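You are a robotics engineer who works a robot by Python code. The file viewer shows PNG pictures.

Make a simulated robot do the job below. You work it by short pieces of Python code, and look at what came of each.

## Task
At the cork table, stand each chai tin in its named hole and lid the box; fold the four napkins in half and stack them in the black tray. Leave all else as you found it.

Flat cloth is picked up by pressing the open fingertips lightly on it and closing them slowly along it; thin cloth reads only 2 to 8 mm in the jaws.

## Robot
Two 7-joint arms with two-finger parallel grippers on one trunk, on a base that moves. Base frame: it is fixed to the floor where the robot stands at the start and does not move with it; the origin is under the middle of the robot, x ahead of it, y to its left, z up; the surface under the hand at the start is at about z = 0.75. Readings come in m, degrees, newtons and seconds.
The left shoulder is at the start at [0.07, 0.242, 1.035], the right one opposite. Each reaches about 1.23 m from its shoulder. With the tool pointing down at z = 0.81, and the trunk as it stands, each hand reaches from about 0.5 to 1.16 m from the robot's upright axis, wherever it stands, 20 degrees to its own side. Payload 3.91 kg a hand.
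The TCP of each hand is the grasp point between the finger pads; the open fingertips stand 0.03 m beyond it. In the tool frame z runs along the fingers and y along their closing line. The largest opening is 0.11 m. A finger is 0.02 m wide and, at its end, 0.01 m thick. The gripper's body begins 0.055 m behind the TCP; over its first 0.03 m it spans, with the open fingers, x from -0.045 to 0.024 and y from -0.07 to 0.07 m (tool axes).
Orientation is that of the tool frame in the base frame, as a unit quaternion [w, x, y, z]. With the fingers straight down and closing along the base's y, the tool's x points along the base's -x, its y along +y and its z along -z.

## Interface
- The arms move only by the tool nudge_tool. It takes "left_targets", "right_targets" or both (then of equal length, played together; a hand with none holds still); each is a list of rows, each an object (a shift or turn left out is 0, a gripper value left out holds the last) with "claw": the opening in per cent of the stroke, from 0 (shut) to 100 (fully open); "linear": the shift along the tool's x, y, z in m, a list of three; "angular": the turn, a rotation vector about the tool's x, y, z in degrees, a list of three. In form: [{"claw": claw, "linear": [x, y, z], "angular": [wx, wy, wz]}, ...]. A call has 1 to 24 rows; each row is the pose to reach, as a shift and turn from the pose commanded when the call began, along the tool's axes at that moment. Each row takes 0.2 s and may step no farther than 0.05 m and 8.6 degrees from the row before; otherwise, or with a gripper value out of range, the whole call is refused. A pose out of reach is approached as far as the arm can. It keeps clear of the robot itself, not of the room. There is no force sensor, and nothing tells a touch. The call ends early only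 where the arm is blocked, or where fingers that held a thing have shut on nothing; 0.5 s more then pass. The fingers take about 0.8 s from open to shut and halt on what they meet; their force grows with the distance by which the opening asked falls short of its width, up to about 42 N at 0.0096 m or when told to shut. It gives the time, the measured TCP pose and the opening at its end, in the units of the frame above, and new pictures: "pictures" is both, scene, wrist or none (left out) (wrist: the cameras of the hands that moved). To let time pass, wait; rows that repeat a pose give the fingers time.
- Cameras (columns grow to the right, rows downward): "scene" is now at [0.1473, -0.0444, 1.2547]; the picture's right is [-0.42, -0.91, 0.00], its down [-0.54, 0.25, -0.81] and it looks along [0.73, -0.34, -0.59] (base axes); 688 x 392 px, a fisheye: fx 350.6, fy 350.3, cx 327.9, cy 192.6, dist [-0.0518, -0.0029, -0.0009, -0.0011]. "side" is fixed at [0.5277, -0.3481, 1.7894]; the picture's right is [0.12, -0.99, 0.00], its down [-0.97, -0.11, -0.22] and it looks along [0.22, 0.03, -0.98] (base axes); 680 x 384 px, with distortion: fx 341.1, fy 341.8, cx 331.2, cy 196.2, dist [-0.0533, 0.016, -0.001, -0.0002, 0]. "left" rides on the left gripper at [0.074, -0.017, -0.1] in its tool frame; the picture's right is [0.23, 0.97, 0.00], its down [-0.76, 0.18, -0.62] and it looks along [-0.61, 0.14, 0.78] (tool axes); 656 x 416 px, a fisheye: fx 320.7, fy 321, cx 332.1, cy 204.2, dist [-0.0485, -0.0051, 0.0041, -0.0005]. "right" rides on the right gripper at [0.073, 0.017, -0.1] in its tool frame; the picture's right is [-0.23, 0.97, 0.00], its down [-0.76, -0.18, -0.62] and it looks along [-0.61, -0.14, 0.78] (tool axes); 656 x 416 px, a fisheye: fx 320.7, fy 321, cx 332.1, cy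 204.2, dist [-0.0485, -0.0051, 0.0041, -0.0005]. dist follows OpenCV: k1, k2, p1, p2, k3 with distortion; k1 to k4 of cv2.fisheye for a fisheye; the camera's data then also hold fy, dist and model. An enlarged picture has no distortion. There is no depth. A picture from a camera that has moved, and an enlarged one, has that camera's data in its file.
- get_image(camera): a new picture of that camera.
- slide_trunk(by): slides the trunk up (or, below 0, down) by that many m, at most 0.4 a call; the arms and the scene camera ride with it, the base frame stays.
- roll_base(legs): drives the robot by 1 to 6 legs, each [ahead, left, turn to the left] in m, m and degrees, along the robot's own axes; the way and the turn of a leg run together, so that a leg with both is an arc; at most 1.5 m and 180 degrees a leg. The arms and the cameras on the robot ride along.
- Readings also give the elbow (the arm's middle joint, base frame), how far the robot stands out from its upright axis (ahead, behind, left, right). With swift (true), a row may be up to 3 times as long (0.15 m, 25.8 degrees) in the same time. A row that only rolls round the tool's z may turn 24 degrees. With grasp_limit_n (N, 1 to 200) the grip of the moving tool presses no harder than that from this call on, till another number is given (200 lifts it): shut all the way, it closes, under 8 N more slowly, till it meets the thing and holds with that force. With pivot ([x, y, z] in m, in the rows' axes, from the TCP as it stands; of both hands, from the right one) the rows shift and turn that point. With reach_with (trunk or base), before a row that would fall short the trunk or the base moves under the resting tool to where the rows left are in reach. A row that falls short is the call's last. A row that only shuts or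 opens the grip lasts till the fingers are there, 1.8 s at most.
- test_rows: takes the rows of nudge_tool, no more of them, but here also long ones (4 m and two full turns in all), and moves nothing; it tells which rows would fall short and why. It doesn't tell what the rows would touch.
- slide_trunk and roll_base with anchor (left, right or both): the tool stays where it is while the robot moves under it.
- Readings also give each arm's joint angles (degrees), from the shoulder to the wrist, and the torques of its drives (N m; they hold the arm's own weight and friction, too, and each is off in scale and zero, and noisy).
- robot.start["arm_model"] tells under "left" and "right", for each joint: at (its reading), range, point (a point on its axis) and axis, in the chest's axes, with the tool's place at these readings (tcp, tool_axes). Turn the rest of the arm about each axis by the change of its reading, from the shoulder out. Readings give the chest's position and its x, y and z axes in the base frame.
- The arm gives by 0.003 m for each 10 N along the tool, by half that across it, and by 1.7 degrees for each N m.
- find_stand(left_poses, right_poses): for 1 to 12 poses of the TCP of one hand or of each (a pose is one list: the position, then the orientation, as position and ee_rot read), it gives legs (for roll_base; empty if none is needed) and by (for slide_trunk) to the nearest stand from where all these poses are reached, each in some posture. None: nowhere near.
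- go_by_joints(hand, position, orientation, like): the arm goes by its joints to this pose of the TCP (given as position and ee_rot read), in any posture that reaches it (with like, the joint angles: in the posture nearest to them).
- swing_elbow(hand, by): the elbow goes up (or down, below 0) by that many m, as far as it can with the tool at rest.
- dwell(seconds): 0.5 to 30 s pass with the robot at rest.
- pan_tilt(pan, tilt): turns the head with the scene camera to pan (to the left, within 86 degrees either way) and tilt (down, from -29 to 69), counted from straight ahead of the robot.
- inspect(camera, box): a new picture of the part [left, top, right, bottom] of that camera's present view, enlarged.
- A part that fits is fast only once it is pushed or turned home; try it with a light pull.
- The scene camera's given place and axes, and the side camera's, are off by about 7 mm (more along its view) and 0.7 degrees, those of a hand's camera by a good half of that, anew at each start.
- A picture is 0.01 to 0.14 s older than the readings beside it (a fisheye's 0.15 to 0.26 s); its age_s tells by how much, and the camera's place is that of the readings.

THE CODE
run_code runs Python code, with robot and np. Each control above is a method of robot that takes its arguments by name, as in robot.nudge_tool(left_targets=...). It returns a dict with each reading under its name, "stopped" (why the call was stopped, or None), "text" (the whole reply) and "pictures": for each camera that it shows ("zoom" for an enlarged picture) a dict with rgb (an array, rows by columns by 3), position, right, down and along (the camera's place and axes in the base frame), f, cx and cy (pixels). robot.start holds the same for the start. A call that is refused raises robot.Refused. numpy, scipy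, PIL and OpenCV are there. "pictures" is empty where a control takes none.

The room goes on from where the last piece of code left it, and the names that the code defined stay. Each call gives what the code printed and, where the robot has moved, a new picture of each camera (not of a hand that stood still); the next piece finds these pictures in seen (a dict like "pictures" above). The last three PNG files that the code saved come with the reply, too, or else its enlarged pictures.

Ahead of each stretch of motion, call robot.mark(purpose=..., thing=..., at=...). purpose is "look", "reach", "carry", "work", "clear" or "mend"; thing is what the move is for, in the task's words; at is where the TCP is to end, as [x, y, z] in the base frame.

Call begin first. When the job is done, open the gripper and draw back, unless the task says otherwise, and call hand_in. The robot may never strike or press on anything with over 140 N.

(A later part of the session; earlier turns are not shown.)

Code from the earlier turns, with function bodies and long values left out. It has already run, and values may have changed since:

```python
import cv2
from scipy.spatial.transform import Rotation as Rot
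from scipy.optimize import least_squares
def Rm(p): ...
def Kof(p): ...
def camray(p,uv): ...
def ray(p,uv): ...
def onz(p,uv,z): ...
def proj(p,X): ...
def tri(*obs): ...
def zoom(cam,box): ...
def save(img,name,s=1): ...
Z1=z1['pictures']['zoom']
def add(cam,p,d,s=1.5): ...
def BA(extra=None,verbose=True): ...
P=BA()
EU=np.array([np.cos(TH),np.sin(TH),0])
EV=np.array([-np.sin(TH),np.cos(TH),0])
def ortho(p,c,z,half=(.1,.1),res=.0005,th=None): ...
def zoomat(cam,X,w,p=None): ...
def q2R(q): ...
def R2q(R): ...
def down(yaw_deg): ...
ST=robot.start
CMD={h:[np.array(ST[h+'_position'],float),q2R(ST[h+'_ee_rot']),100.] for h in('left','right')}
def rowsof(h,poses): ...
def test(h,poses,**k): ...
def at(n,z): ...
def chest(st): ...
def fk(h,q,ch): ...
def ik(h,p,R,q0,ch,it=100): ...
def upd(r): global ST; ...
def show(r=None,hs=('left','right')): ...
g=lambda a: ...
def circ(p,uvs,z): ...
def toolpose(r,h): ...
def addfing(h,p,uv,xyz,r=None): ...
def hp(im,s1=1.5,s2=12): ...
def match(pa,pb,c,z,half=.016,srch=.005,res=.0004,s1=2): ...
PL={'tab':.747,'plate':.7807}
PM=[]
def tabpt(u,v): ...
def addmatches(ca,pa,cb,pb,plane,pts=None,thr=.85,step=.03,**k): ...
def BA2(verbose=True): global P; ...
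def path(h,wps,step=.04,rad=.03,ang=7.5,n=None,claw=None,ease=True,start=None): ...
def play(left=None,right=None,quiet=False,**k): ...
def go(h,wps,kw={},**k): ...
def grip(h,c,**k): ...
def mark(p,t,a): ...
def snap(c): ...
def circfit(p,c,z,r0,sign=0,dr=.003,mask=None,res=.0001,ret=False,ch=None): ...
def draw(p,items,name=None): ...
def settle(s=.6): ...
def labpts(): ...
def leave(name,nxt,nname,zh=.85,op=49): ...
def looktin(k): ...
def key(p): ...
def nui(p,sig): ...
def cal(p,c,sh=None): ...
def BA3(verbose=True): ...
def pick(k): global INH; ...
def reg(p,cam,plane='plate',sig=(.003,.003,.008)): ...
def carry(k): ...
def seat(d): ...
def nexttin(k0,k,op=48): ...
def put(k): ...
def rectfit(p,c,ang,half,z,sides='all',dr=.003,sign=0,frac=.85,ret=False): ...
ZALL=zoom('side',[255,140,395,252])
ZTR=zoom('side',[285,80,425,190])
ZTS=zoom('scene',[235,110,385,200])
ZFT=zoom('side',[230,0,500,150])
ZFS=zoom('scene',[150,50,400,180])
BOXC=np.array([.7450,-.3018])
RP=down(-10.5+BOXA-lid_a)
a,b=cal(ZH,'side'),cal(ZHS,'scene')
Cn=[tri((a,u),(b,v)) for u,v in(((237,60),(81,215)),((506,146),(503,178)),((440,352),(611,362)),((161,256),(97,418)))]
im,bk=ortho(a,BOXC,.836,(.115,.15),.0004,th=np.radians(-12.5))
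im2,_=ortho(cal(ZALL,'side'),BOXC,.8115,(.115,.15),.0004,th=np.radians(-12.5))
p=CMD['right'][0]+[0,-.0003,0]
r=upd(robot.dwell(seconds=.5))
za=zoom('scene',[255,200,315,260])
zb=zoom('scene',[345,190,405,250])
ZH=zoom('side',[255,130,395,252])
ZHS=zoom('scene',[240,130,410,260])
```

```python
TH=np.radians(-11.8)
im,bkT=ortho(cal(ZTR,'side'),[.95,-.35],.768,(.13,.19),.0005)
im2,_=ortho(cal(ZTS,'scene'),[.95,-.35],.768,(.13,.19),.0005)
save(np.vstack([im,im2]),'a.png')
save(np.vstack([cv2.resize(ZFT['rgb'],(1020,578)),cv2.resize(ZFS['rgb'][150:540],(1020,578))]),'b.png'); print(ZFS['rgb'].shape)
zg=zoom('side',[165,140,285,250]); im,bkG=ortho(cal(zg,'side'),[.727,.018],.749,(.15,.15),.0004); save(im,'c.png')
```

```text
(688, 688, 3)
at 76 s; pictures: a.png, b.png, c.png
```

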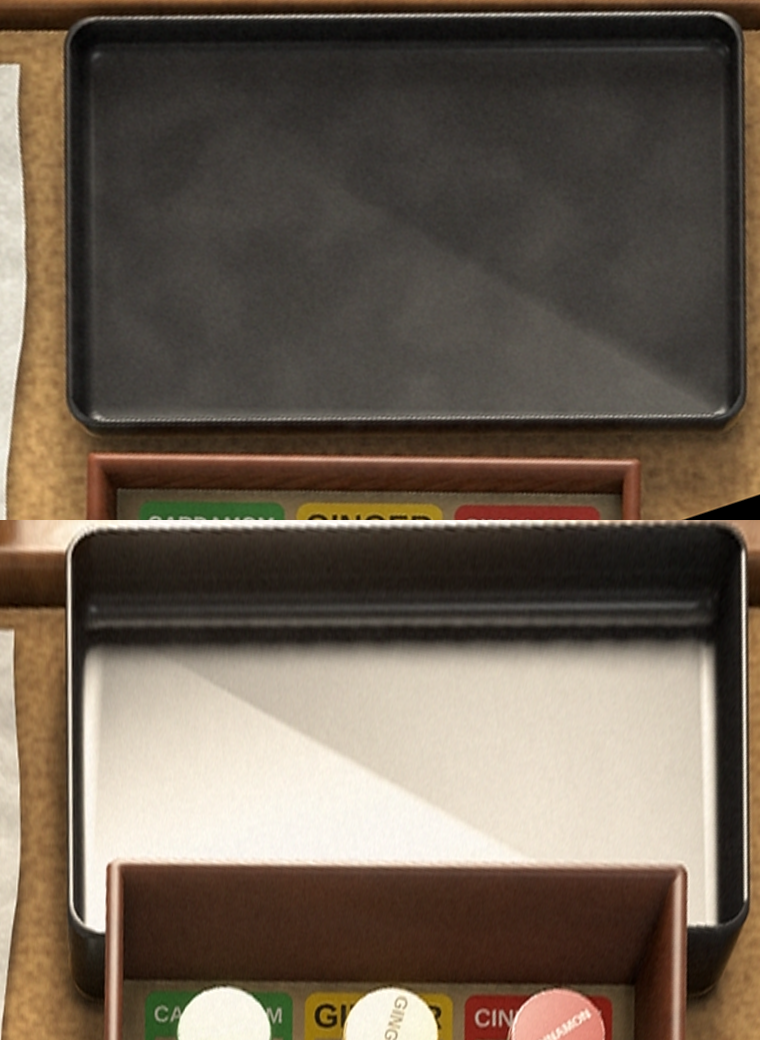

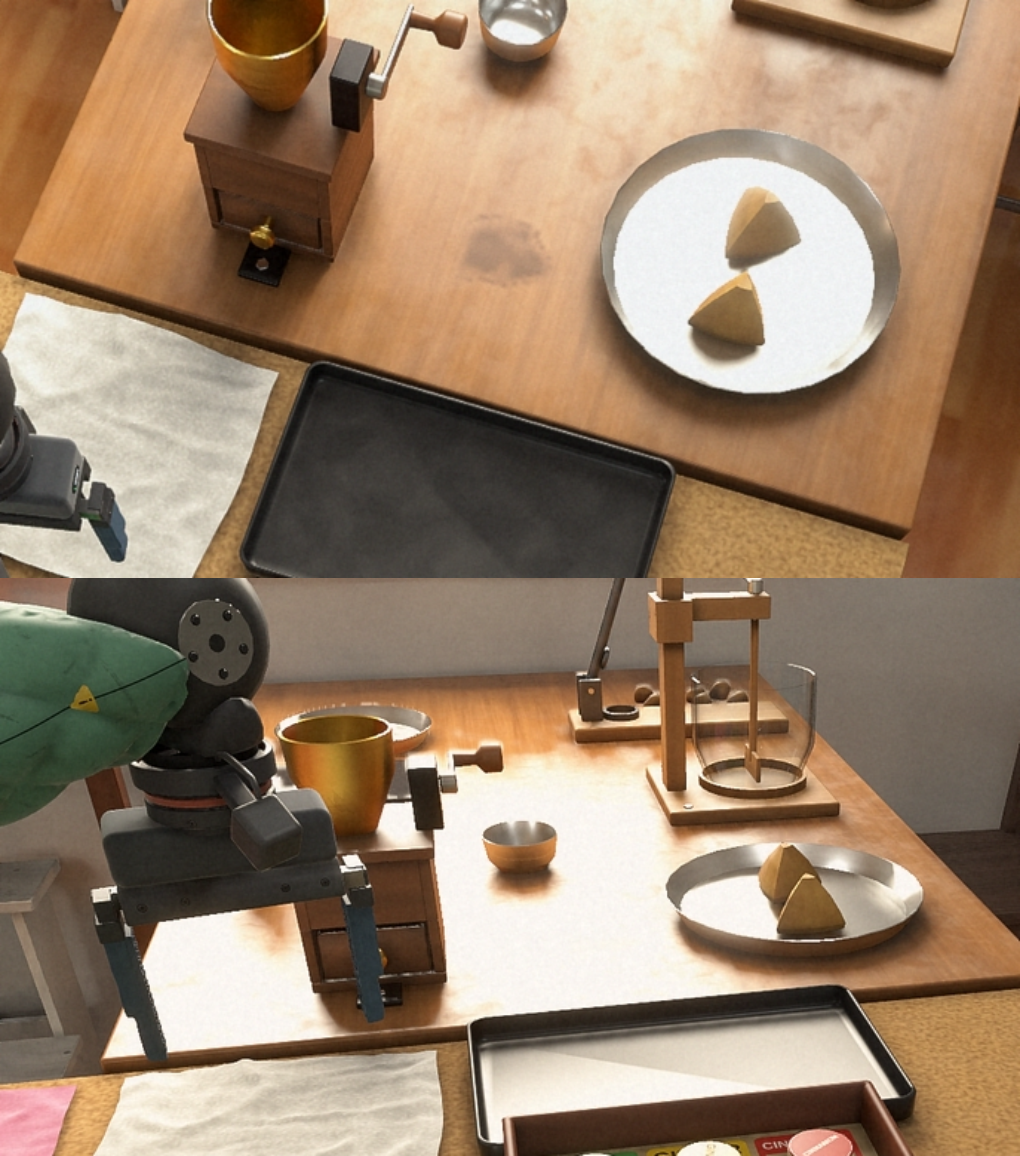

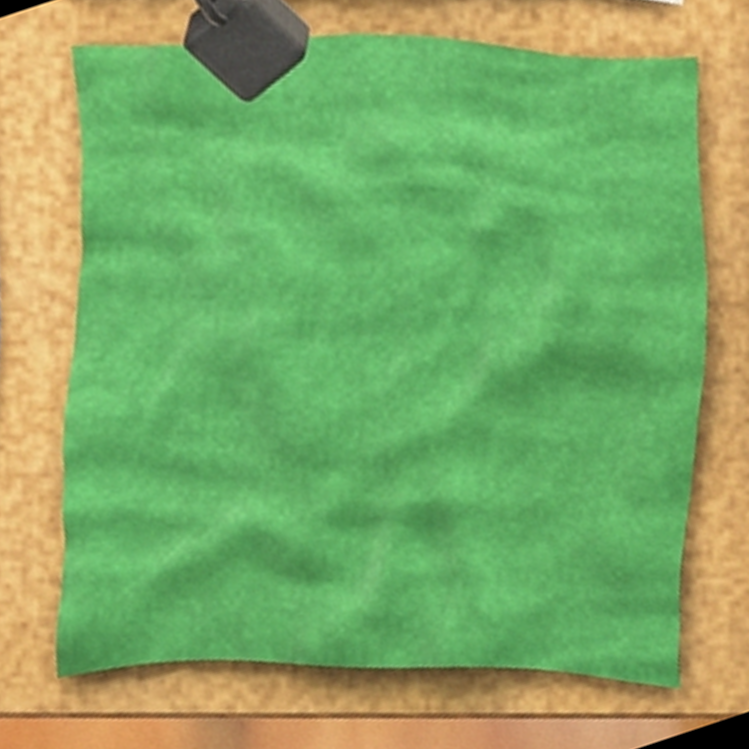

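```python
a,b=cal(ZFT,'side'),cal(ZFS,'scene'); sa=lambda x,y:(x/1.5,y/1.5); sb=lambda x,y:(x/1.4826,(y-578)/1.482+150)
TC=bkT(406,217); print('tray',TC)
tuv=lambda X:np.array([(X-TC)@EU,(X-TC)@EV,X[2]])
for n,u,v in(('grinder top',(313,177),(433,853)),('grinder foot',(332,260),(446,980)),('far table NL',(17,262),(103,1060)),('crank',(450,30),(487,757)),('samosa',(745,275),(808,875)),('tray FL',(316,365),(472,1022)),('tray FR',(672,464),(846,989))):
    X,e=tri((a,sa(*u)),(b,sb(*v))); print(n,X,tuv(X),e)
print('plate near rim',[tuv(onz(a,sa(*u),.78)) for u in((700,385),(640,345),(750,394),(610,290))])
print(tuv(onz(b,sb(790,940),.78)))
print('tray fit',rectfit(cal(ZTR,'side'),TC,78.2,[.17,.1025],.768,dr=.003,frac=.7))
NC={n:np.mean([P[n+c] for c in('FL','FR','NL','NR')],0) for n in 'gwbp'}; print(NC)
def hpose(tip,yaw=78.2,tilt=0):
    R=Rot.from_rotvec(np.radians(tilt)*EV)*down(yaw)
    return np.array(tip)-R.apply([0,0,.03]),R
print(hpose([0,0,0],tilt=30)[1].apply([0,0,1]))
for dx,dy,dz in((.25,0,0),(.25,0,.12),(.2,0,.1)):
    c,C=chest(ST); ch=(c+[dx,dy,dz],C); print('stand',dx,dy,dz)
    for h,sg in(('left',1),('right',-1)):
        q0=np.array(ST[h+'_joint angles']); 
        if h=='left': q0[6]=-37
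        L=[(n,np.r_[NC[n][:2],.747]+sg*.105*EV,0) for n in 'gwbp']+[('g up',np.r_[NC['g'][:2],.92]+sg*.105*EV,0),('tray0',np.r_[TC[:2],.88]+sg*.105*EV-.08*EU,0),('tray',np.r_[TC[:2],.765]+sg*.105*EV+.04*EU,30),('trayout',np.r_[TC[:2],.82]+sg*.105*EV+.065*EU,25)]
        for n,t,tl in L:
            p,R=hpose(t,tilt=tl); q,e,el=ik(h,p,R,q0,ch); print(h,n,q.round(0),round(e,4),el.round(2))
```

```text
tray [ 0.9684 -0.3671  0.768 ]
grinder top [ 1.191  -0.2229  0.887 ] [0.1884 0.1867 0.887 ] [0.0062, 0.0062]
grinder foot [ 1.2051 -0.2264  0.7588] [0.203  0.1861 0.7588] [0.0005, 0.0005]
far table NL [1.1739 0.0647 0.7549] [0.1129 0.4647 0.7549] [0.0015, 0.0015]
crank [ 1.3162 -0.3143  0.9222] [0.3297 0.1228 0.9222] [0.0012, 0.0012]
samosa [ 1.1963 -0.5933  0.8088] [ 0.2694 -0.1748  0.8088] [0.0026, 0.0026]
tray FL [ 1.0928 -0.2252  0.7695] [0.0927 0.1643 0.7695] [0.0009, 0.0009]
tray FR [ 1.0325 -0.5503  0.7659] [ 0.1002 -0.1662  0.7659] [0.0035, 0.0035]
plate near rim [array([ 0.1741, -0.1652,  0.78  ]), array([ 0.195 , -0.1047,  0.78  ]), array([ 0.1795, -0.2089,  0.78  ]), array([ 0.239 , -0.0645,  0.78  ])]
[ 0.1819 -0.1375  0.78  ]
tray fit (array([ 0.9689, -0.3666]), np.float64(78.66817094148358), array([0.1702, 0.1016]), np.float64(0.00011652572539225942))
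{'g': array([0.7294, 0.0158, 0.7509]), 'w': array([ 0.9984, -0.0409,  0.7487]), 'b': array([0.7865, 0.2941, 0.7495]), 'p': array([1.0548, 0.2381, 0.7497])}
[-0.4894  0.1022 -0.866 ]
stand 0.25 0 0
left g [  73.   47.  -82.  137. -102.   95.  -14.] 0.0 [0.7  0.61 0.93]
left w [  77.   32.  -81.  100. -100.   94.  -36.] 0.0002 [0.79 0.5  0.94]
left b [ 70.  77. -78. 129. -98.  87. -50.] 0.0 [0.47 0.76 1.  ]
left p [ 76.  51. -79.  94. -99.  91. -60.] 0.0 [0.68 0.64 0.96]
left g up [ 85.  45. -70. 136. -81. 104. -10.] 0.0 [0.73 0.6  1.02]
left tray0 [ 86.   4. -79.  93. -94. 101. -13.] 0.0 [0.86 0.24 1.01]
left tray [ 80. -11. -82.  47. -82. 111. -40.] 0.0 [0.84 0.11 0.96]
left trayout [ 84. -12. -80.  46. -83. 111. -41.] 0.0 [0.84 0.1  0.99]
right g [ 78.  44. -89. 140.  79. -92.  18.] 0.0 [ 0.73 -0.59  0.96]
right w [ 81.  43. -86. 109.  83. -89. -13.] 0.0 [ 0.74 -0.58  0.98]
right b [ 80.  10. -90. 115.  80. -93.  26.] 0.0 [ 0.85 -0.3   0.95]
right p [ 82.  13. -87.  86.  82. -90.  -5.] 0.0 [ 0.85 -0.33  0.97]
right g up [ 92.  43. -78. 140. 102. -97.  20.] 0.0 [ 0.74 -0.58  1.07]
right tray0 [ 87.  77. -80. 119.  93. -96. -36.] 0.0 [ 0.48 -0.76  1.04]
right tray [  81.   59.  -86.   84.  105. -109.  -50.] 0.0 [ 0.63 -0.68  1.  ]
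right trayout [  85.   58.  -85.   84.  103. -110.  -50.] 0.0 [ 0.63 -0.68  1.02]
stand 0.25 0 0.12
left g [  65.   47.  -89.  132. -114.   89.  -16.] 0.0 [0.68 0.61 0.99]
left w [  71.   32.  -85.   97. -107.   87.  -37.] 0.0 [0.78 0.5  1.01]
left b [  63.   75.  -84.  125. -108.   78.  -50.] 0.0 [0.48 0.76 1.08]
left p [  70.   50.  -82.   90. -103.   83.  -61.] 0.0001 [0.68 0.63 1.04]
left g up [ 76.  47. -78. 137. -95.  98. -12.] 0.0 [0.71 0.61 1.07]
left tray0 [  79.    4.  -85.   93. -101.   95.  -14.] 0.0 [0.85 0.25 1.06]
left tray [ 74. -13. -85.  41. -86. 106. -46.] 0.0 [0.82 0.09 1.02]
left trayout [ 78. -13. -84.  43. -87. 105. -45.] 0.0001 [0.83 0.09 1.05]
right g [ 69.  43. -96. 136.  64. -87.  16.] 0.0 [ 0.71 -0.59  1.01]
right w [ 74.  42. -90. 105.  75. -82. -14.] 0.0 [ 0.73 -0.57  1.04]
right b [ 72.  11. -95. 111.  70. -89.  23.] 0.0 [ 0.83 -0.3   0.99]
right p [ 75.  13. -91.  83.  76. -84.  -7.] 0.0 [ 0.84 -0.32  1.03]
right g up [ 82.  43. -86. 141.  86. -94.  19.] 0.0 [ 0.74 -0.59  1.11]
right tray0 [ 79.  77. -85. 119.  85. -86. -36.] 0.0 [ 0.47 -0.76  1.14]
right tray [  74.   56.  -89.   81.  101. -101.  -54.] 0.0001 [ 0.64 -0.67  1.07]
right trayout [  78.   57.  -87.   82.   99. -102.  -53.] 0.0 [ 0.64 -0.67  1.1 ]
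stand 0.2 0 0.1
left g [  67.   46.  -87.  128. -111.   89.  -20.] 0.0001 [0.64 0.61 0.99]
left w [  73.   29.  -84.   90. -105.   87.  -42.] 0.0001 [0.74 0.48 1.  ]
left b [  65.   71.  -82.  120. -105.   80.  -53.] 0.0 [0.46 0.75 1.06]
left p [  72.   46.  -81.   83. -102.   84.  -65.] 0.0 [0.66 0.61 1.02]
left g up [ 78.  46. -77. 131. -93.  99. -17.] 0.0 [0.67 0.61 1.07]
left tray0 [  81.    3.  -83.   86. -100.   95.  -20.] 0.0 [0.81 0.24 1.06]
left tray [ 78. -21. -90.  21. -83. 107. -58.] 0.0014 [0.75 0.02 1.04]
left trayout [ 81. -21. -84.  22. -89. 107. -57.] 0.0001 [0.76 0.02 1.07]
right g [ 71.  43. -93. 132.  69. -87.  11.] 0.0 [ 0.67 -0.58  1.01]
right w [ 75.  39. -89.  99.  78. -83. -18.] 0.0 [ 0.7  -0.55  1.03]
right b [ 74.  11. -93. 107.  73. -89.  18.] 0.0 [ 0.79 -0.31  0.99]
right p [ 77.  10. -90.  75.  78. -85. -13.] 0.0 [ 0.8  -0.3   1.02]
right g up [ 84.  43. -84. 136.  88. -94.  14.] 0.0 [ 0.69 -0.59  1.1 ]
right tray0 [ 81.  73. -84. 113.  86. -88. -38.] 0.0 [ 0.46 -0.75  1.12]
right tray [  76.   52.  -88.   72.  101. -104.  -57.] 0.0 [ 0.62 -0.64  1.06]
right trayout [  80.   52.  -87.   73.   99. -104.  -56.] 0.0 [ 0.63 -0.65  1.08]
at 76 s; pictures: none, as the robot has not moved
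```

```python
TC=np.array([.9689,-.3666,0]); TA=78.6
def mask_of(im,n):
    h=cv2.cvtColor(im,cv2.COLOR_RGB2HSV).astype(int); H_,S_,V_=h[...,0],h[...,1],h[...,2]
    m={'g':(H_>50)&(H_<75)&(S_>105),'b':(H_>98)&(H_<118)&(S_>80)&(V_>120),'p':((H_>150)|(H_<3))&(S_>25)&(S_<130)&(V_>150),'w':(S_<45)&(V_>175)}[n]
    return cv2.morphologyEx(m.astype(np.uint8),cv2.MORPH_OPEN,np.ones((3,3)))
def napfit(p,n,c,z=.751):
    im,bk=ortho(p,c,z,(.15,.15),.0005); m=mask_of(im,n)
    cs=max(cv2.findContours(m,cv2.RETR_LIST,cv2.CHAIN_APPROX_NONE)[0],key=len)[:,0]
    cs=np.vstack([k[:,0] for k in cv2.findContours(m,cv2.RETR_EXTERNAL,cv2.CHAIN_APPROX_NONE)[0] if len(k)>150])
    E=np.array([bk(x,y)[:2] for x,y in cs]); x=np.r_[c[:2],TH]
    def f(y,E):
        d=(E-y[:2])@np.array([[np.cos(y[2]),-np.sin(y[2])],[np.sin(y[2]),np.cos(y[2])]]); return np.abs(d).max(1)-.1245
    for it in range(3):
        k=np.abs(f(x,E))<.011; x=least_squares(f,x,args=(E[k],),x_scale=.01).x
    im=im.copy(); 
    for a in cs[k]: im[a[1],a[0]]=(255,0,0)
    return x[:2],round(np.degrees(x[2]),1),int(k.sum()),im
ims=[];NF={}
for n in 'gwbp':
    z=zoomat('side',NC[n],200); o=napfit(cal(z,'side'),n,NC[n]); ims.append(o[3]); NF[n]=o[:2]
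    z2=zoomat('scene',NC[n],170); o2=napfit(cal(z2,'scene'),n,NC[n]); print(n,NC[n],o[:3],o2[:3])
save(np.vstack([np.hstack([ims[3],ims[1]]),np.hstack([ims[2],ims[0]])]),'a.png')
```

```text
g [0.7294 0.0158 0.7509] (array([0.7325, 0.011 ]), np.float64(-13.6), 2470) (array([0.7393, 0.0167]), np.float64(-12.5), 1178)
w [ 0.9984 -0.0409  0.7487] (array([ 1.0011, -0.0435]), np.float64(-14.2), 1484) (array([ 1.001 , -0.0437]), np.float64(-13.9), 1954)
b [0.7865 0.2941 0.7495] (array([0.791 , 0.2898]), np.float64(-13.7), 1260) (array([0.7906, 0.2883]), np.float64(-14.2), 1648)
p [1.0548 0.2381 0.7497] (array([1.0575, 0.2336]), np.float64(-13.2), 1120) (array([1.0568, 0.2345]), np.float64(-14.0), 1858)
at 76 s; pictures: a.png
```

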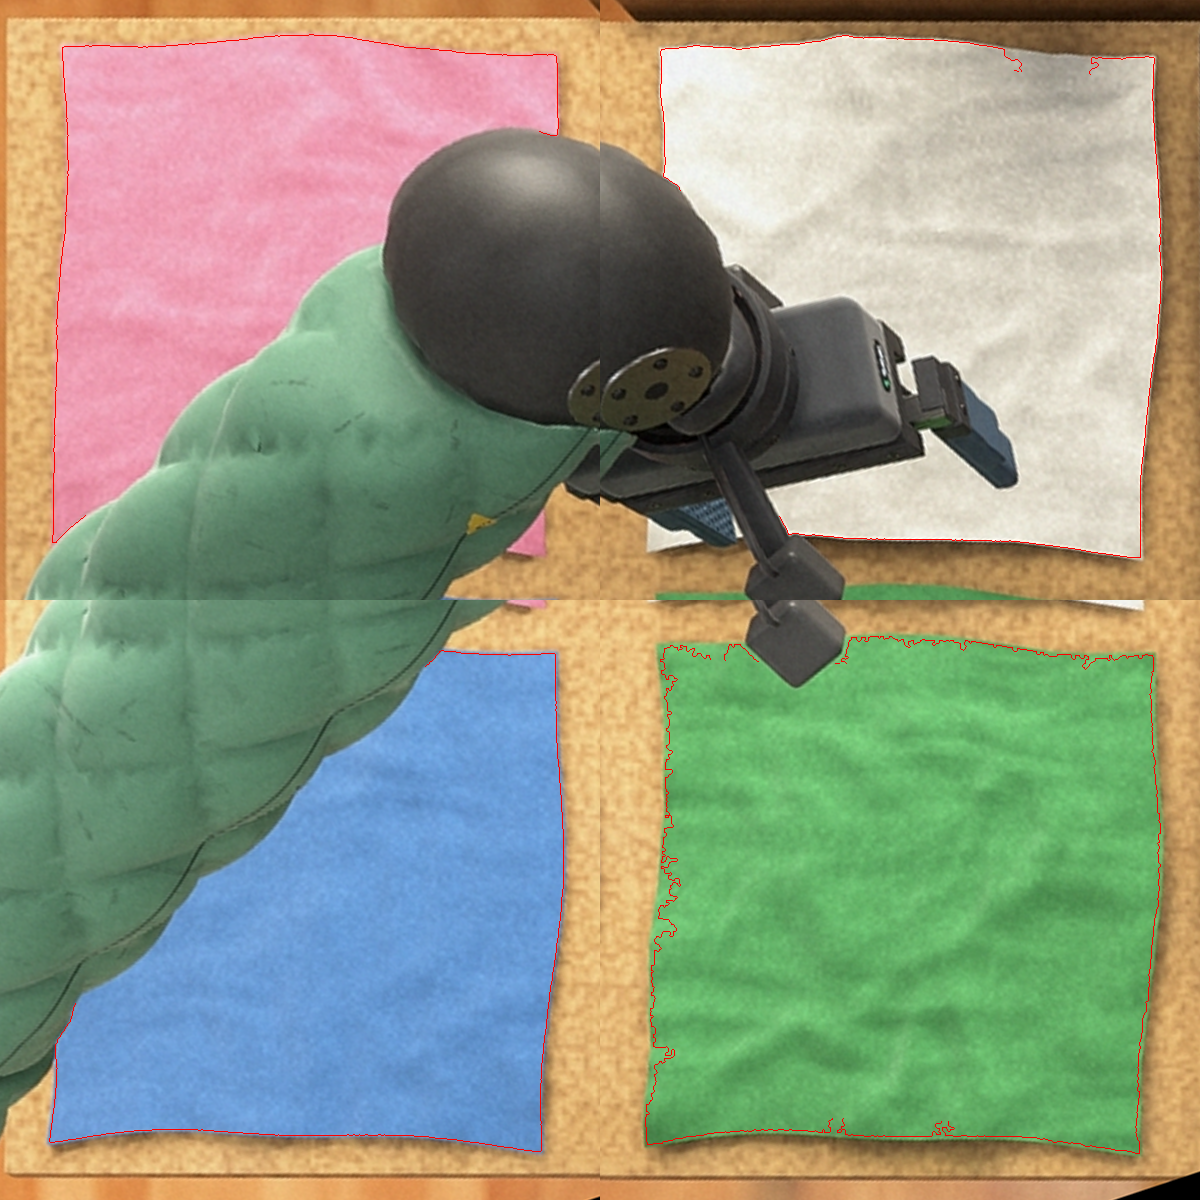

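```python
NC=dict(g=np.array([.7325,.013,0]),w=np.array([1.001,-.0435,0]),b=np.array([.790,.2905,0]),p=np.array([1.0572,.235,0]))
p,R,_=CMD['right']
mark('clear','lid of the box',np.r_[p[:2],.925])
play(right=[(np.r_[p[:2],.857],R,0)]+[(np.r_[p[:2],.857],R,42)],quiet=True)
play(right=[(np.r_[p[:2],z],R,c) for z,c in((.875,50),(.905,60),(.925,60))])
mark('reach','white napkin',NC['w']-.105*EV+[0,0,.777])
r=upd(robot.roll_base(legs=[[.24,0,0]])); print(r['text'])
for h in CMD: CMD[h][:2]=toolpose(r,h)
```

```text
t 77.5 stopped None chest [0.011, -0.0027, 1.0396]
right [0.7435, -0.3022, 0.9256] cmd [ 0.7437 -0.3016  0.925 ] rot err [0.25 0.05 0.02] w 0.0661 q [90.1, 55.9, -80.8, 108.4, 92.6, -98.3, -24.9] el [0.403, -0.67, 1.047]
time: 81.1
left_position: [1.0828, -0.0555, 0.9486]
left_ee_rot: [-0.002, -0.002, 1.0, 0.001]
left_grip_width: 0.11
left_joint angles: [89.0, 17.6, -76.6, 83.1, -93.0, 102.6, -114.9]
left_joint torques: [55.69, 2.88, 17.65, 1.06, 0.89, 0.38, 0.01]
left_elbow: [0.831, 0.373, 1.039]
right_position: [0.9807, -0.2997, 0.9247]
right_ee_rot: [0.001, -0.627, 0.779, 0.002]
right_grip_width: 0.0661
right_joint angles: [90.1, 55.8, -80.8, 108.3, 92.5, -98.4, -24.9]
right_joint torques: [42.2, 5.89, 17.81, -2.63, 0.0, 0.33, 0.0]
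right_elbow: [0.641, -0.668, 1.047]
trunk travel left (down, up): [-0.485, 0.455]
robot x, y, heading: [0.2358, -0.007, -0.2]
stands out: [0.91, 0.27, 0.46, 0.76]
chest position: [0.2471, -0.0026, 1.0396]
chest axes: [[0.9999, 0.0026, -0.011], [-0.0026, 1.0, 0.0027], [0.011, -0.0027, 0.9999]]
head pan, tilt: [-24.6, 35.7]
at 81 s; pictures: scene, right, left, side
```

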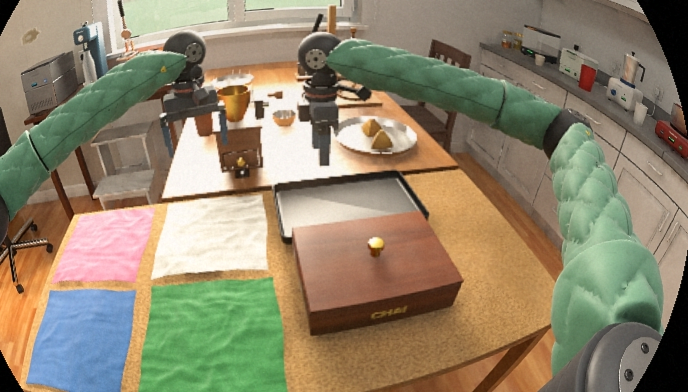

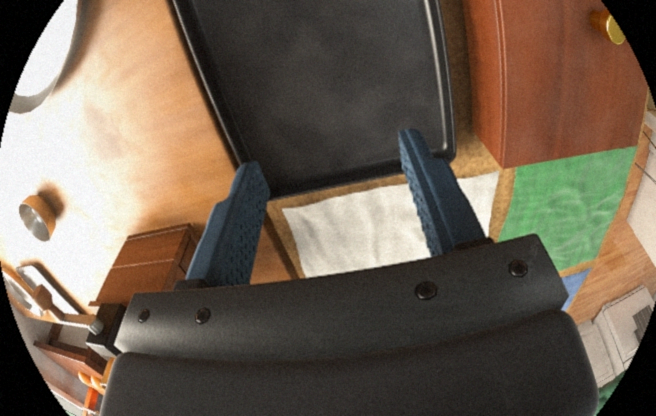

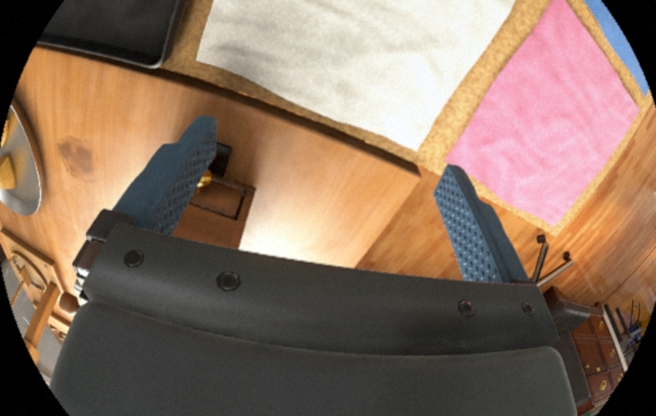

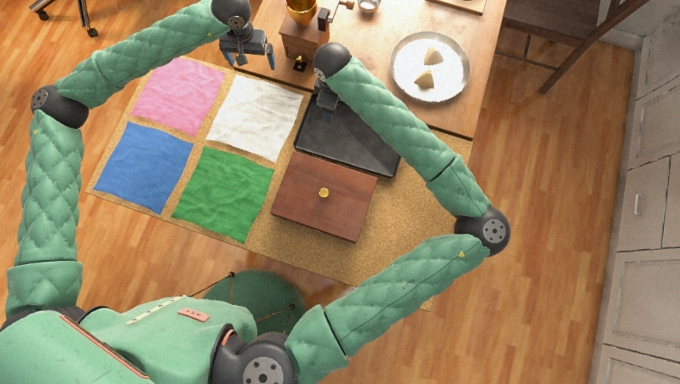

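```python
SE2=dict(seen); ST2=ST
ZN=zoom('side',[80,45,320,255]); ZN2=zoomat('side',[.87,-.14,.75],150); ZN3=zoomat('side',[1.03,.1,.75],170)
zs=zoom('scene',[250,150,560,392]); zr=zoom('right',[250,20,540,230]); zl=zoom('left',[130,0,600,240])
n0=len(PM)
addmatches('side',Z1,'scene',zs,'tab',thr=.8,srch=.01)
def gap(a,b,n): return [np.array(a)+(np.array(b)-a)*t for t in np.linspace(0,1,n)]
gp=gap([.86,-.16,0],[1.09,-.21,0],14)+gap([.92,.125,0],[1.14,.08,0],14)+gap([.84,-.12,0],[.95,.38,0],25)
for c,z in(('right',zr),('left',zl)):
    for zz in (ZN2,ZN3):
        out=[match(cal(zz,'side'),cal(z,c),g,PL['tab'],half=.012,srch=.008) for g in gp]
        ds=np.array([o[0] for o in out if o[0] is not None and o[1]>.85]); print(c,len(ds),np.median(ds,0) if len(ds) else '')
del PM[n0:]
for n in 'gwbp':
    o=napfit(cal(ZN,'side'),n,NC[n]); print(n,NC[n],o[:3])
NA=np.radians(-12.8); NV=np.array([-np.sin(NA),np.cos(NA),0]); NU=np.array([np.cos(NA),np.sin(NA),0])
TU=np.array([np.cos(np.radians(TA-90)),np.sin(np.radians(TA-90)),0]); TV=np.array([-TU[1],TU[0],0])
SEP=.105; SG={'left':1,'right':-1}
def tp(h,u,z,tilt=0): return hpose(TC+u*TU+SG[h]*SEP*TV+[0,0,z],TA,tilt)
def npose(h,n,z): return hpose(NC[n]+SG[h]*SEP*NV+[0,0,z],77.2)
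def test2(D):
    return robot.test_rows(**{h+'_targets':rowsof(h,[(p,R,None) for p,R in v]) for h,v in D.items()})['text']
for n in 'wgbp':
    print(n,test2({h:[npose(h,n,.85),npose(h,n,.747),npose(h,n,.93),tp(h,-.08,.9),tp(h,-.08,.86),tp(h,.04,.765,30),tp(h,.065,.81,30)] for h in SG}))
```

```text
side scene tab 39 mean d mm [0.6  0.37 0.  ] sd [0.22 0.29 0.  ]
right 3 [0.0017 0.0021 0.    ]
right 0 
left 1 [0.0014 0.0001 0.    ]
left 21 [ 0.0016 -0.0003  0.    ]
g [0.7325 0.013  0.    ] (array([0.7325, 0.0125]), np.float64(-13.8), 2542)
w [ 1.001  -0.0435  0.    ] (array([ 1.0009, -0.0429]), np.float64(-13.7), 1993)
b [0.79   0.2905 0.    ] (array([0.7909, 0.2896]), np.float64(-13.7), 1957)
p [1.0572 0.235  0.    ] (array([1.0586, 0.234 ]), np.float64(-13.8), 1768)
w every row is in reach
g every row is in reach
b every row is in reach
p every row is in reach
at 81 s; pictures: scene, side, 162_zoom.png, 163_zoom.png, 164_zoom.png
```

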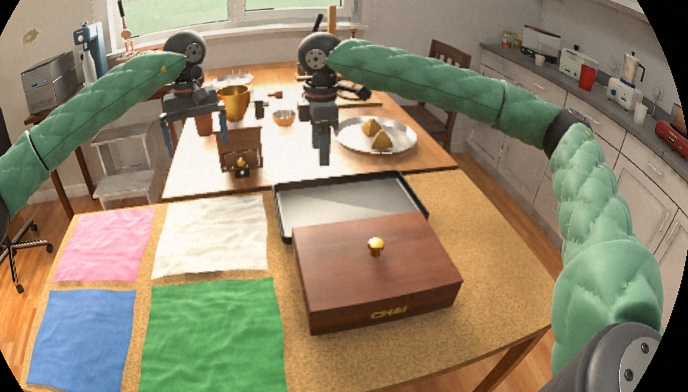

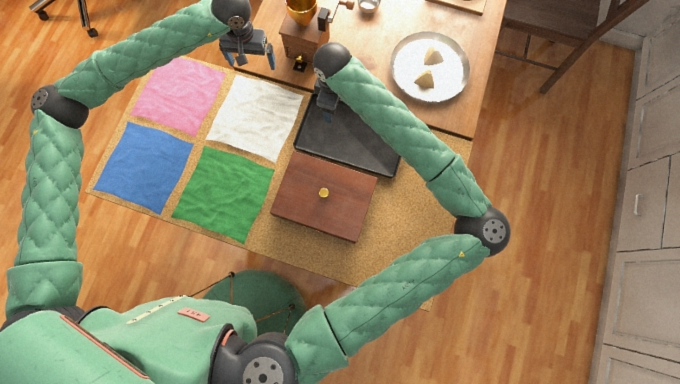

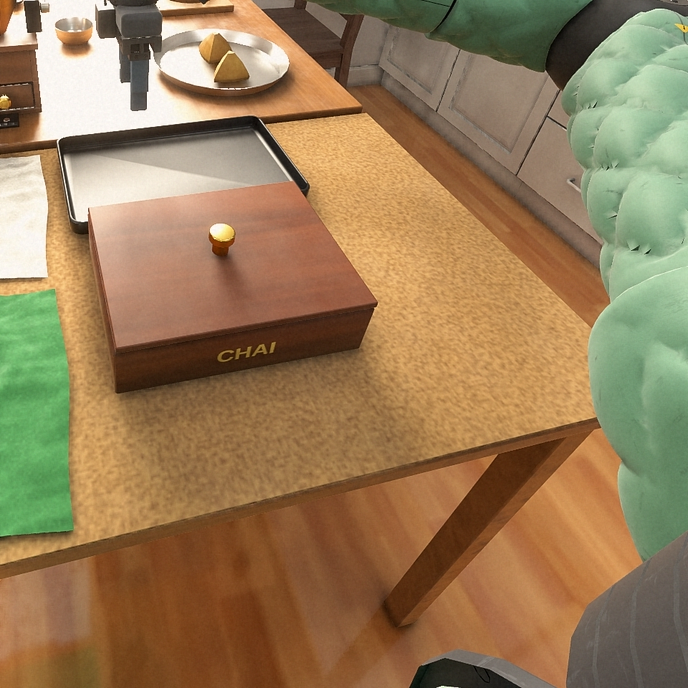

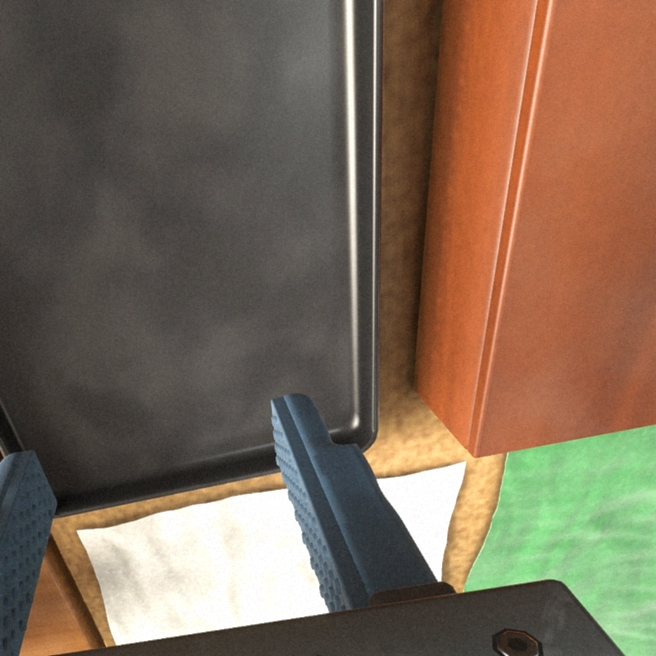

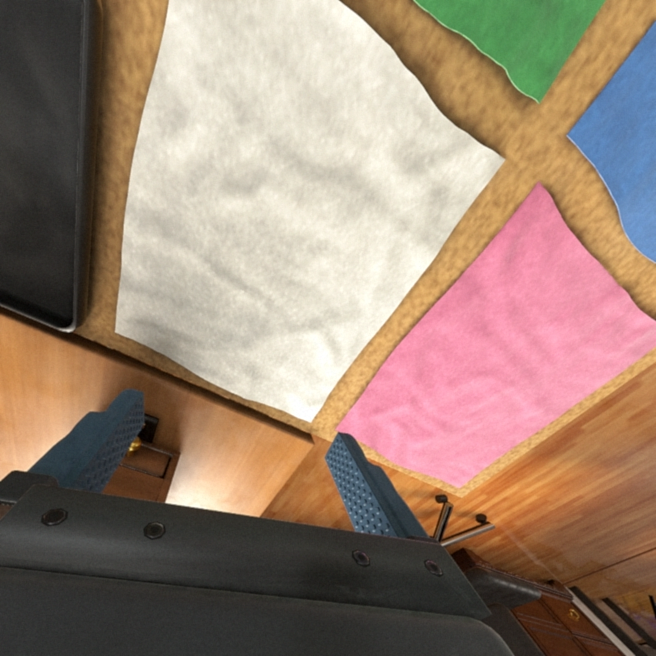

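```python
def both(W,step=.04,**k):
    n=max(len(path(h,W[h],step=step,**k)) for h in W)
    return {h:path(h,W[h],step=step,n=n,**k) for h in W}
OP=60
A=both({h:[npose(h,'w',.83)+(OP,),npose(h,'w',.765)+(OP,)] for h in SG},rad=.04,step=.04,ang=7.5)
for h in A: A[h]+=[npose(h,'w',z)+(OP,) for z in(.755,.749,.7465)]
mark('reach','white napkin',npose('right','w',.7465)[0])
play(**A,grasp_limit_n=200)
print(ST['left_joint torques'],ST['right_joint torques'])
save(np.hstack([zoom('left',[170,20,490,300])['rgb'],zoom('right',[170,20,490,300])['rgb']]),'a.png')
save(zoomat('scene',NC['w']+[0,0,.76],150)['rgb'],'b.png')
```

```text
t 84.6 stopped None chest [0.2447, -0.0005, 1.0406]
left [1.0235, 0.0589, 0.7811] cmd [1.0243 0.0589 0.7765] rot err [ 0.    0.   -0.11] w 0.0659 q [80.3, 32.0, -83.7, 98.5, -98.4, 92.0, -37.2] el [0.776, 0.499, 0.964]
right [0.9771, -0.1461, 0.7806] cmd [ 0.9777 -0.1459  0.7765] rot err [ 0.07 -0.09  0.05] w 0.0661 q [81.7, 43.0, -86.4, 108.0, 83.1, -89.6, -12.2] el [0.724, -0.583, 0.983]
[43.8, 5.06, 13.17, -0.44, 0.31, 0.19, -0.16] [39.06, 7.03, 11.87, -1.42, -0.13, 0.4, -0.17]
at 85 s; pictures: scene, right, left, side, a.png, b.png
```

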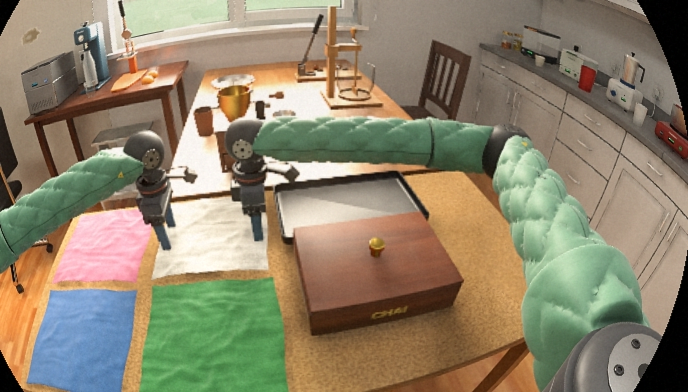

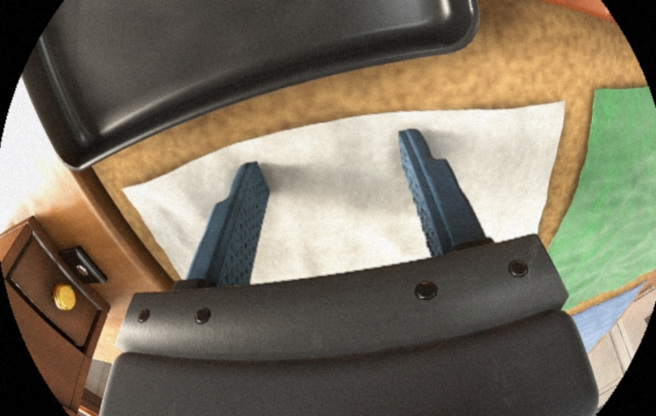

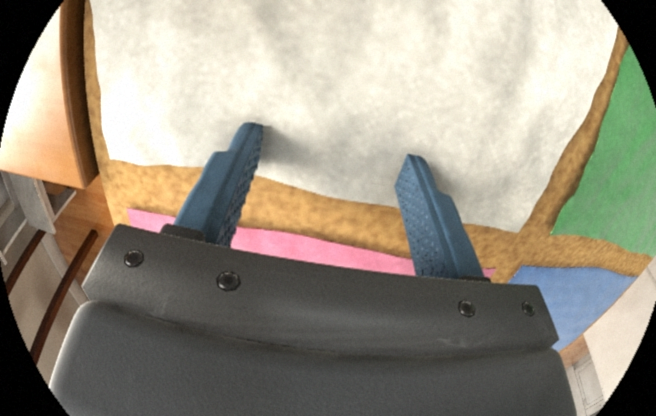

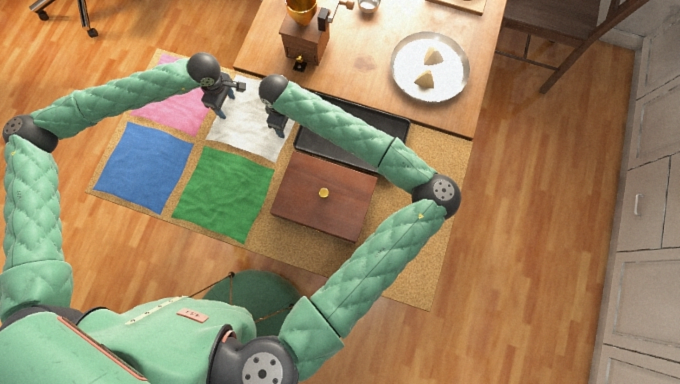

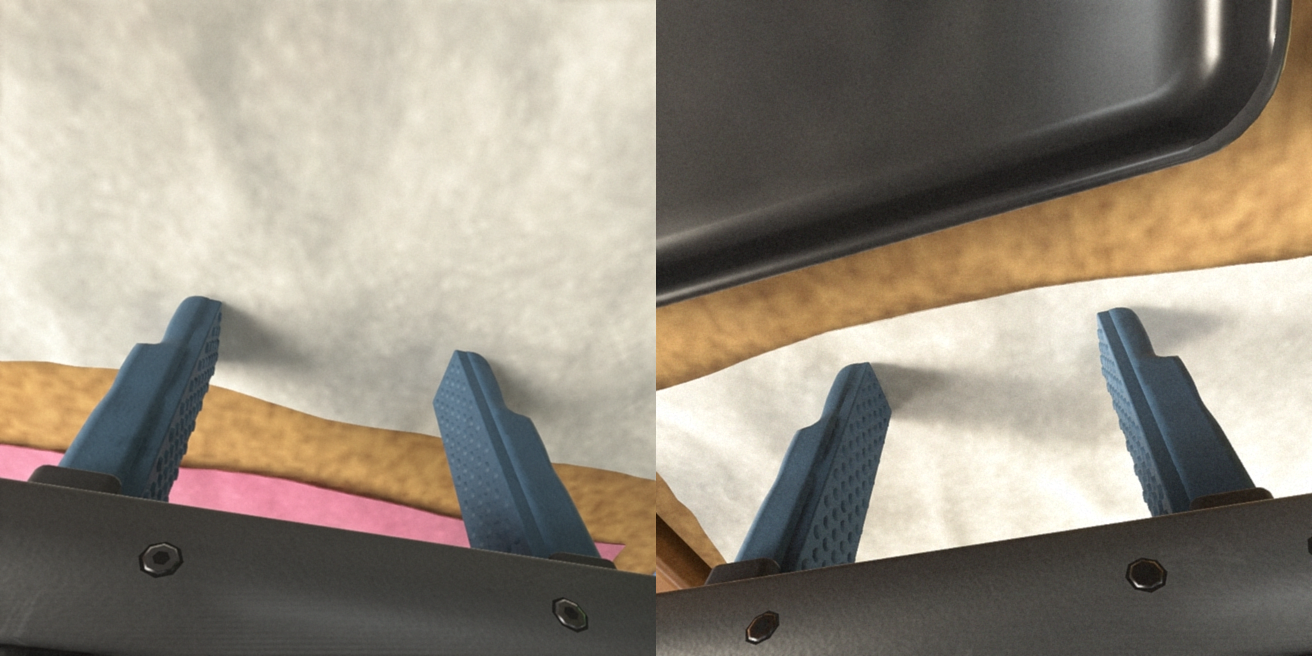

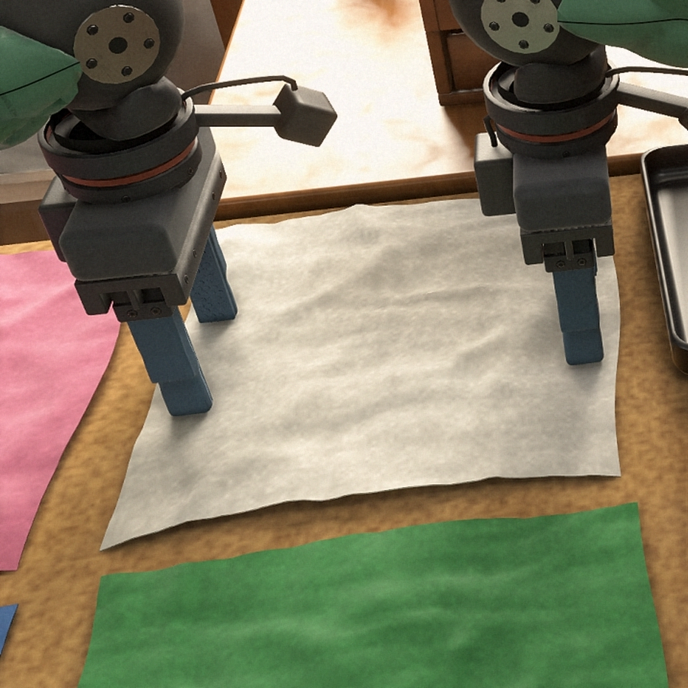

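```python
def pinch(n,z0,z1):
    cs=[54,48,42,36,30,24,18,12,0]; zs=np.linspace(z0,z1,len(cs))
    return play(**{h:[npose(h,n,z)+(c,) for z,c in zip(zs,cs)]+[npose(h,n,z1)+(0,)] for h in SG})
mark('work','white napkin',npose('right','w',.749)[0])
pinch('w',.748,.7492)
def handpics(): save(np.hstack([zoom('left',[170,20,490,300])['rgb'],zoom('right',[170,20,490,300])['rgb']]),'a.png')
handpics()
save(zoomat('scene',NC['w']+[0,0,.76],150)['rgb'],'b.png')
```

```text
t 87.6 stopped None chest [0.2456, -0.0006, 1.0402]
left [1.0242, 0.0587, 0.7812] cmd [1.0243 0.0589 0.7792] rot err [-0.18 -0.14 -0.02] w 0.0023 q [80.3, 32.1, -83.7, 98.6, -98.6, 91.8, -37.0] el [0.776, 0.5, 0.964]
right [0.9779, -0.1456, 0.7807] cmd [ 0.9777 -0.1459  0.7792] rot err [ 0.07 -0.09  0.05] w 0.0021 q [81.7, 42.9, -86.3, 108.0, 83.0, -89.7, -12.2] el [0.724, -0.582, 0.982]
at 88 s; pictures: scene, right, left, side, a.png, b.png
```

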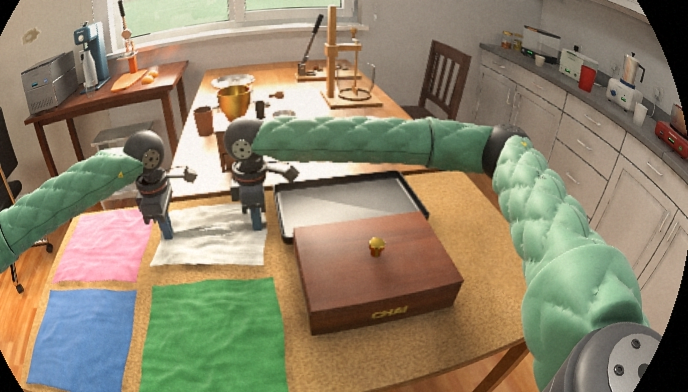

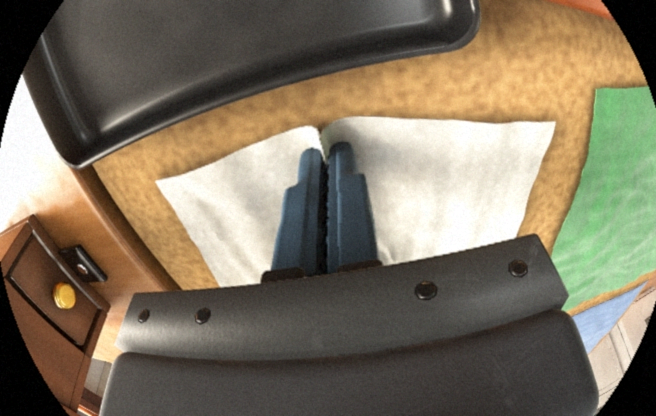

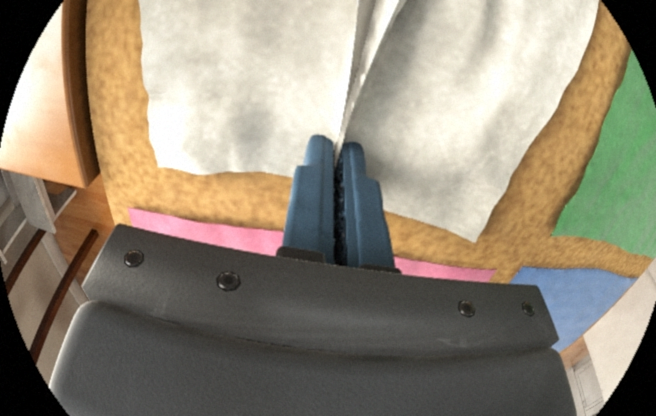

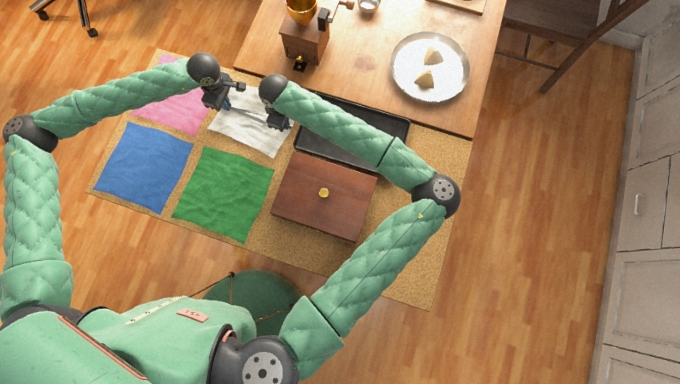

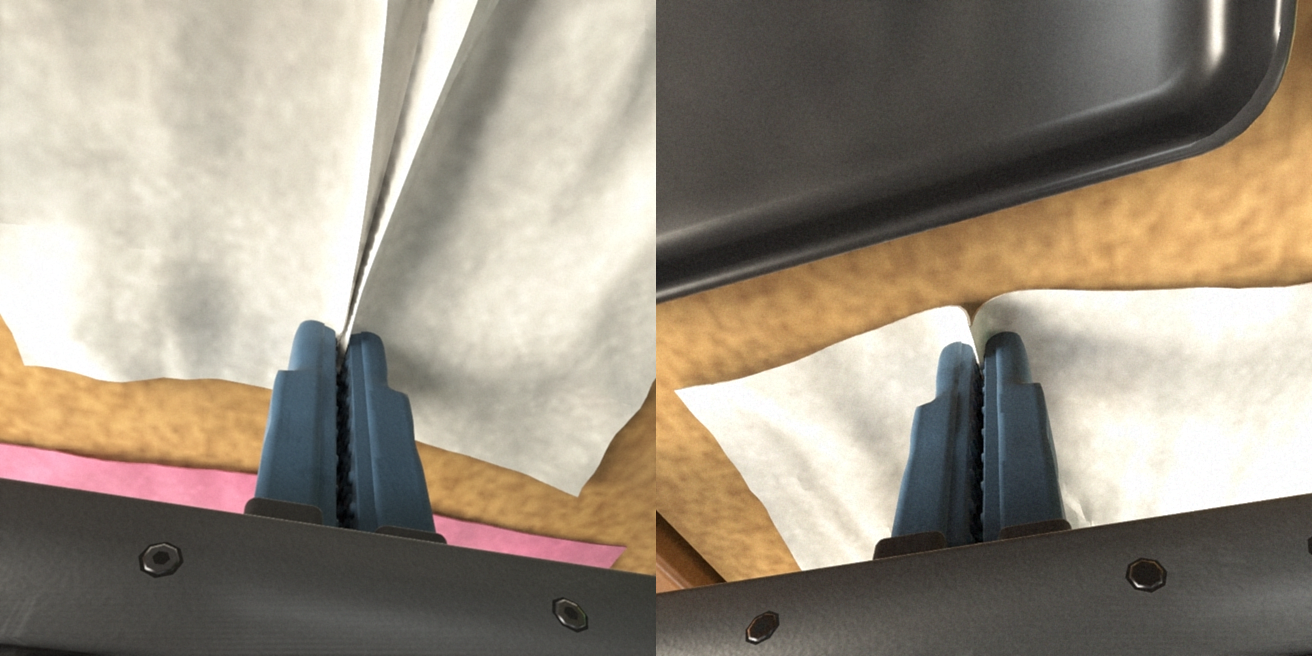

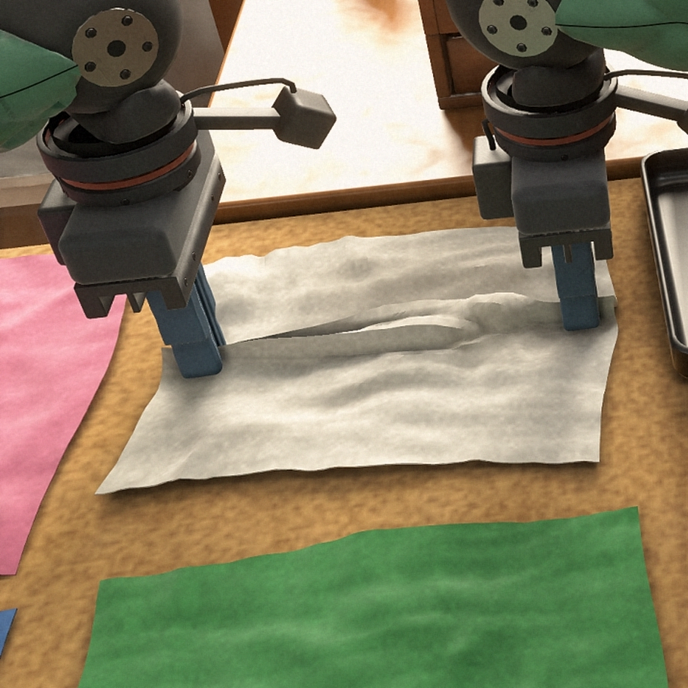

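```python
mark('work','white napkin',npose('right','w',.885)[0])
A=both({h:[npose(h,'w',.89),tp(h,-.06,.89)] for h in SG},rad=.035,step=.03)
k=5
play(**{h:A[h][:k] for h in A},quiet=True) if False else None
mark('carry','white napkin',tp('right',.035,.768,30)[0])
play(**A)
handpics()
save(zoomat('scene',TC+[-.06,0,.83],190)['rgb'],'b.png')
save(zoomat('side',TC+[-.03,0,.8],170)['rgb'],'c.png')
```

```text
t 92.2 stopped None chest [0.2452, -0.0049, 1.0388]
left [0.9294, -0.2503, 0.9215] cmd [ 0.9308 -0.2518  0.92  ] rot err [ 0.    0.   -0.05] w 0.0023 q [89.4, 3.9, -80.8, 90.0, -91.1, 98.9, -15.6] el [0.847, 0.244, 1.04]
right [0.8889, -0.4574, 0.9203] cmd [ 0.8893 -0.4577  0.92  ] rot err [ 0.    0.   -0.05] w 0.0021 q [89.1, 74.6, -79.9, 116.0, 93.4, -98.3, -36.9] el [0.486, -0.753, 1.043]
at 93 s; pictures: scene, right, left, side, a.png, b.png, c.png
```

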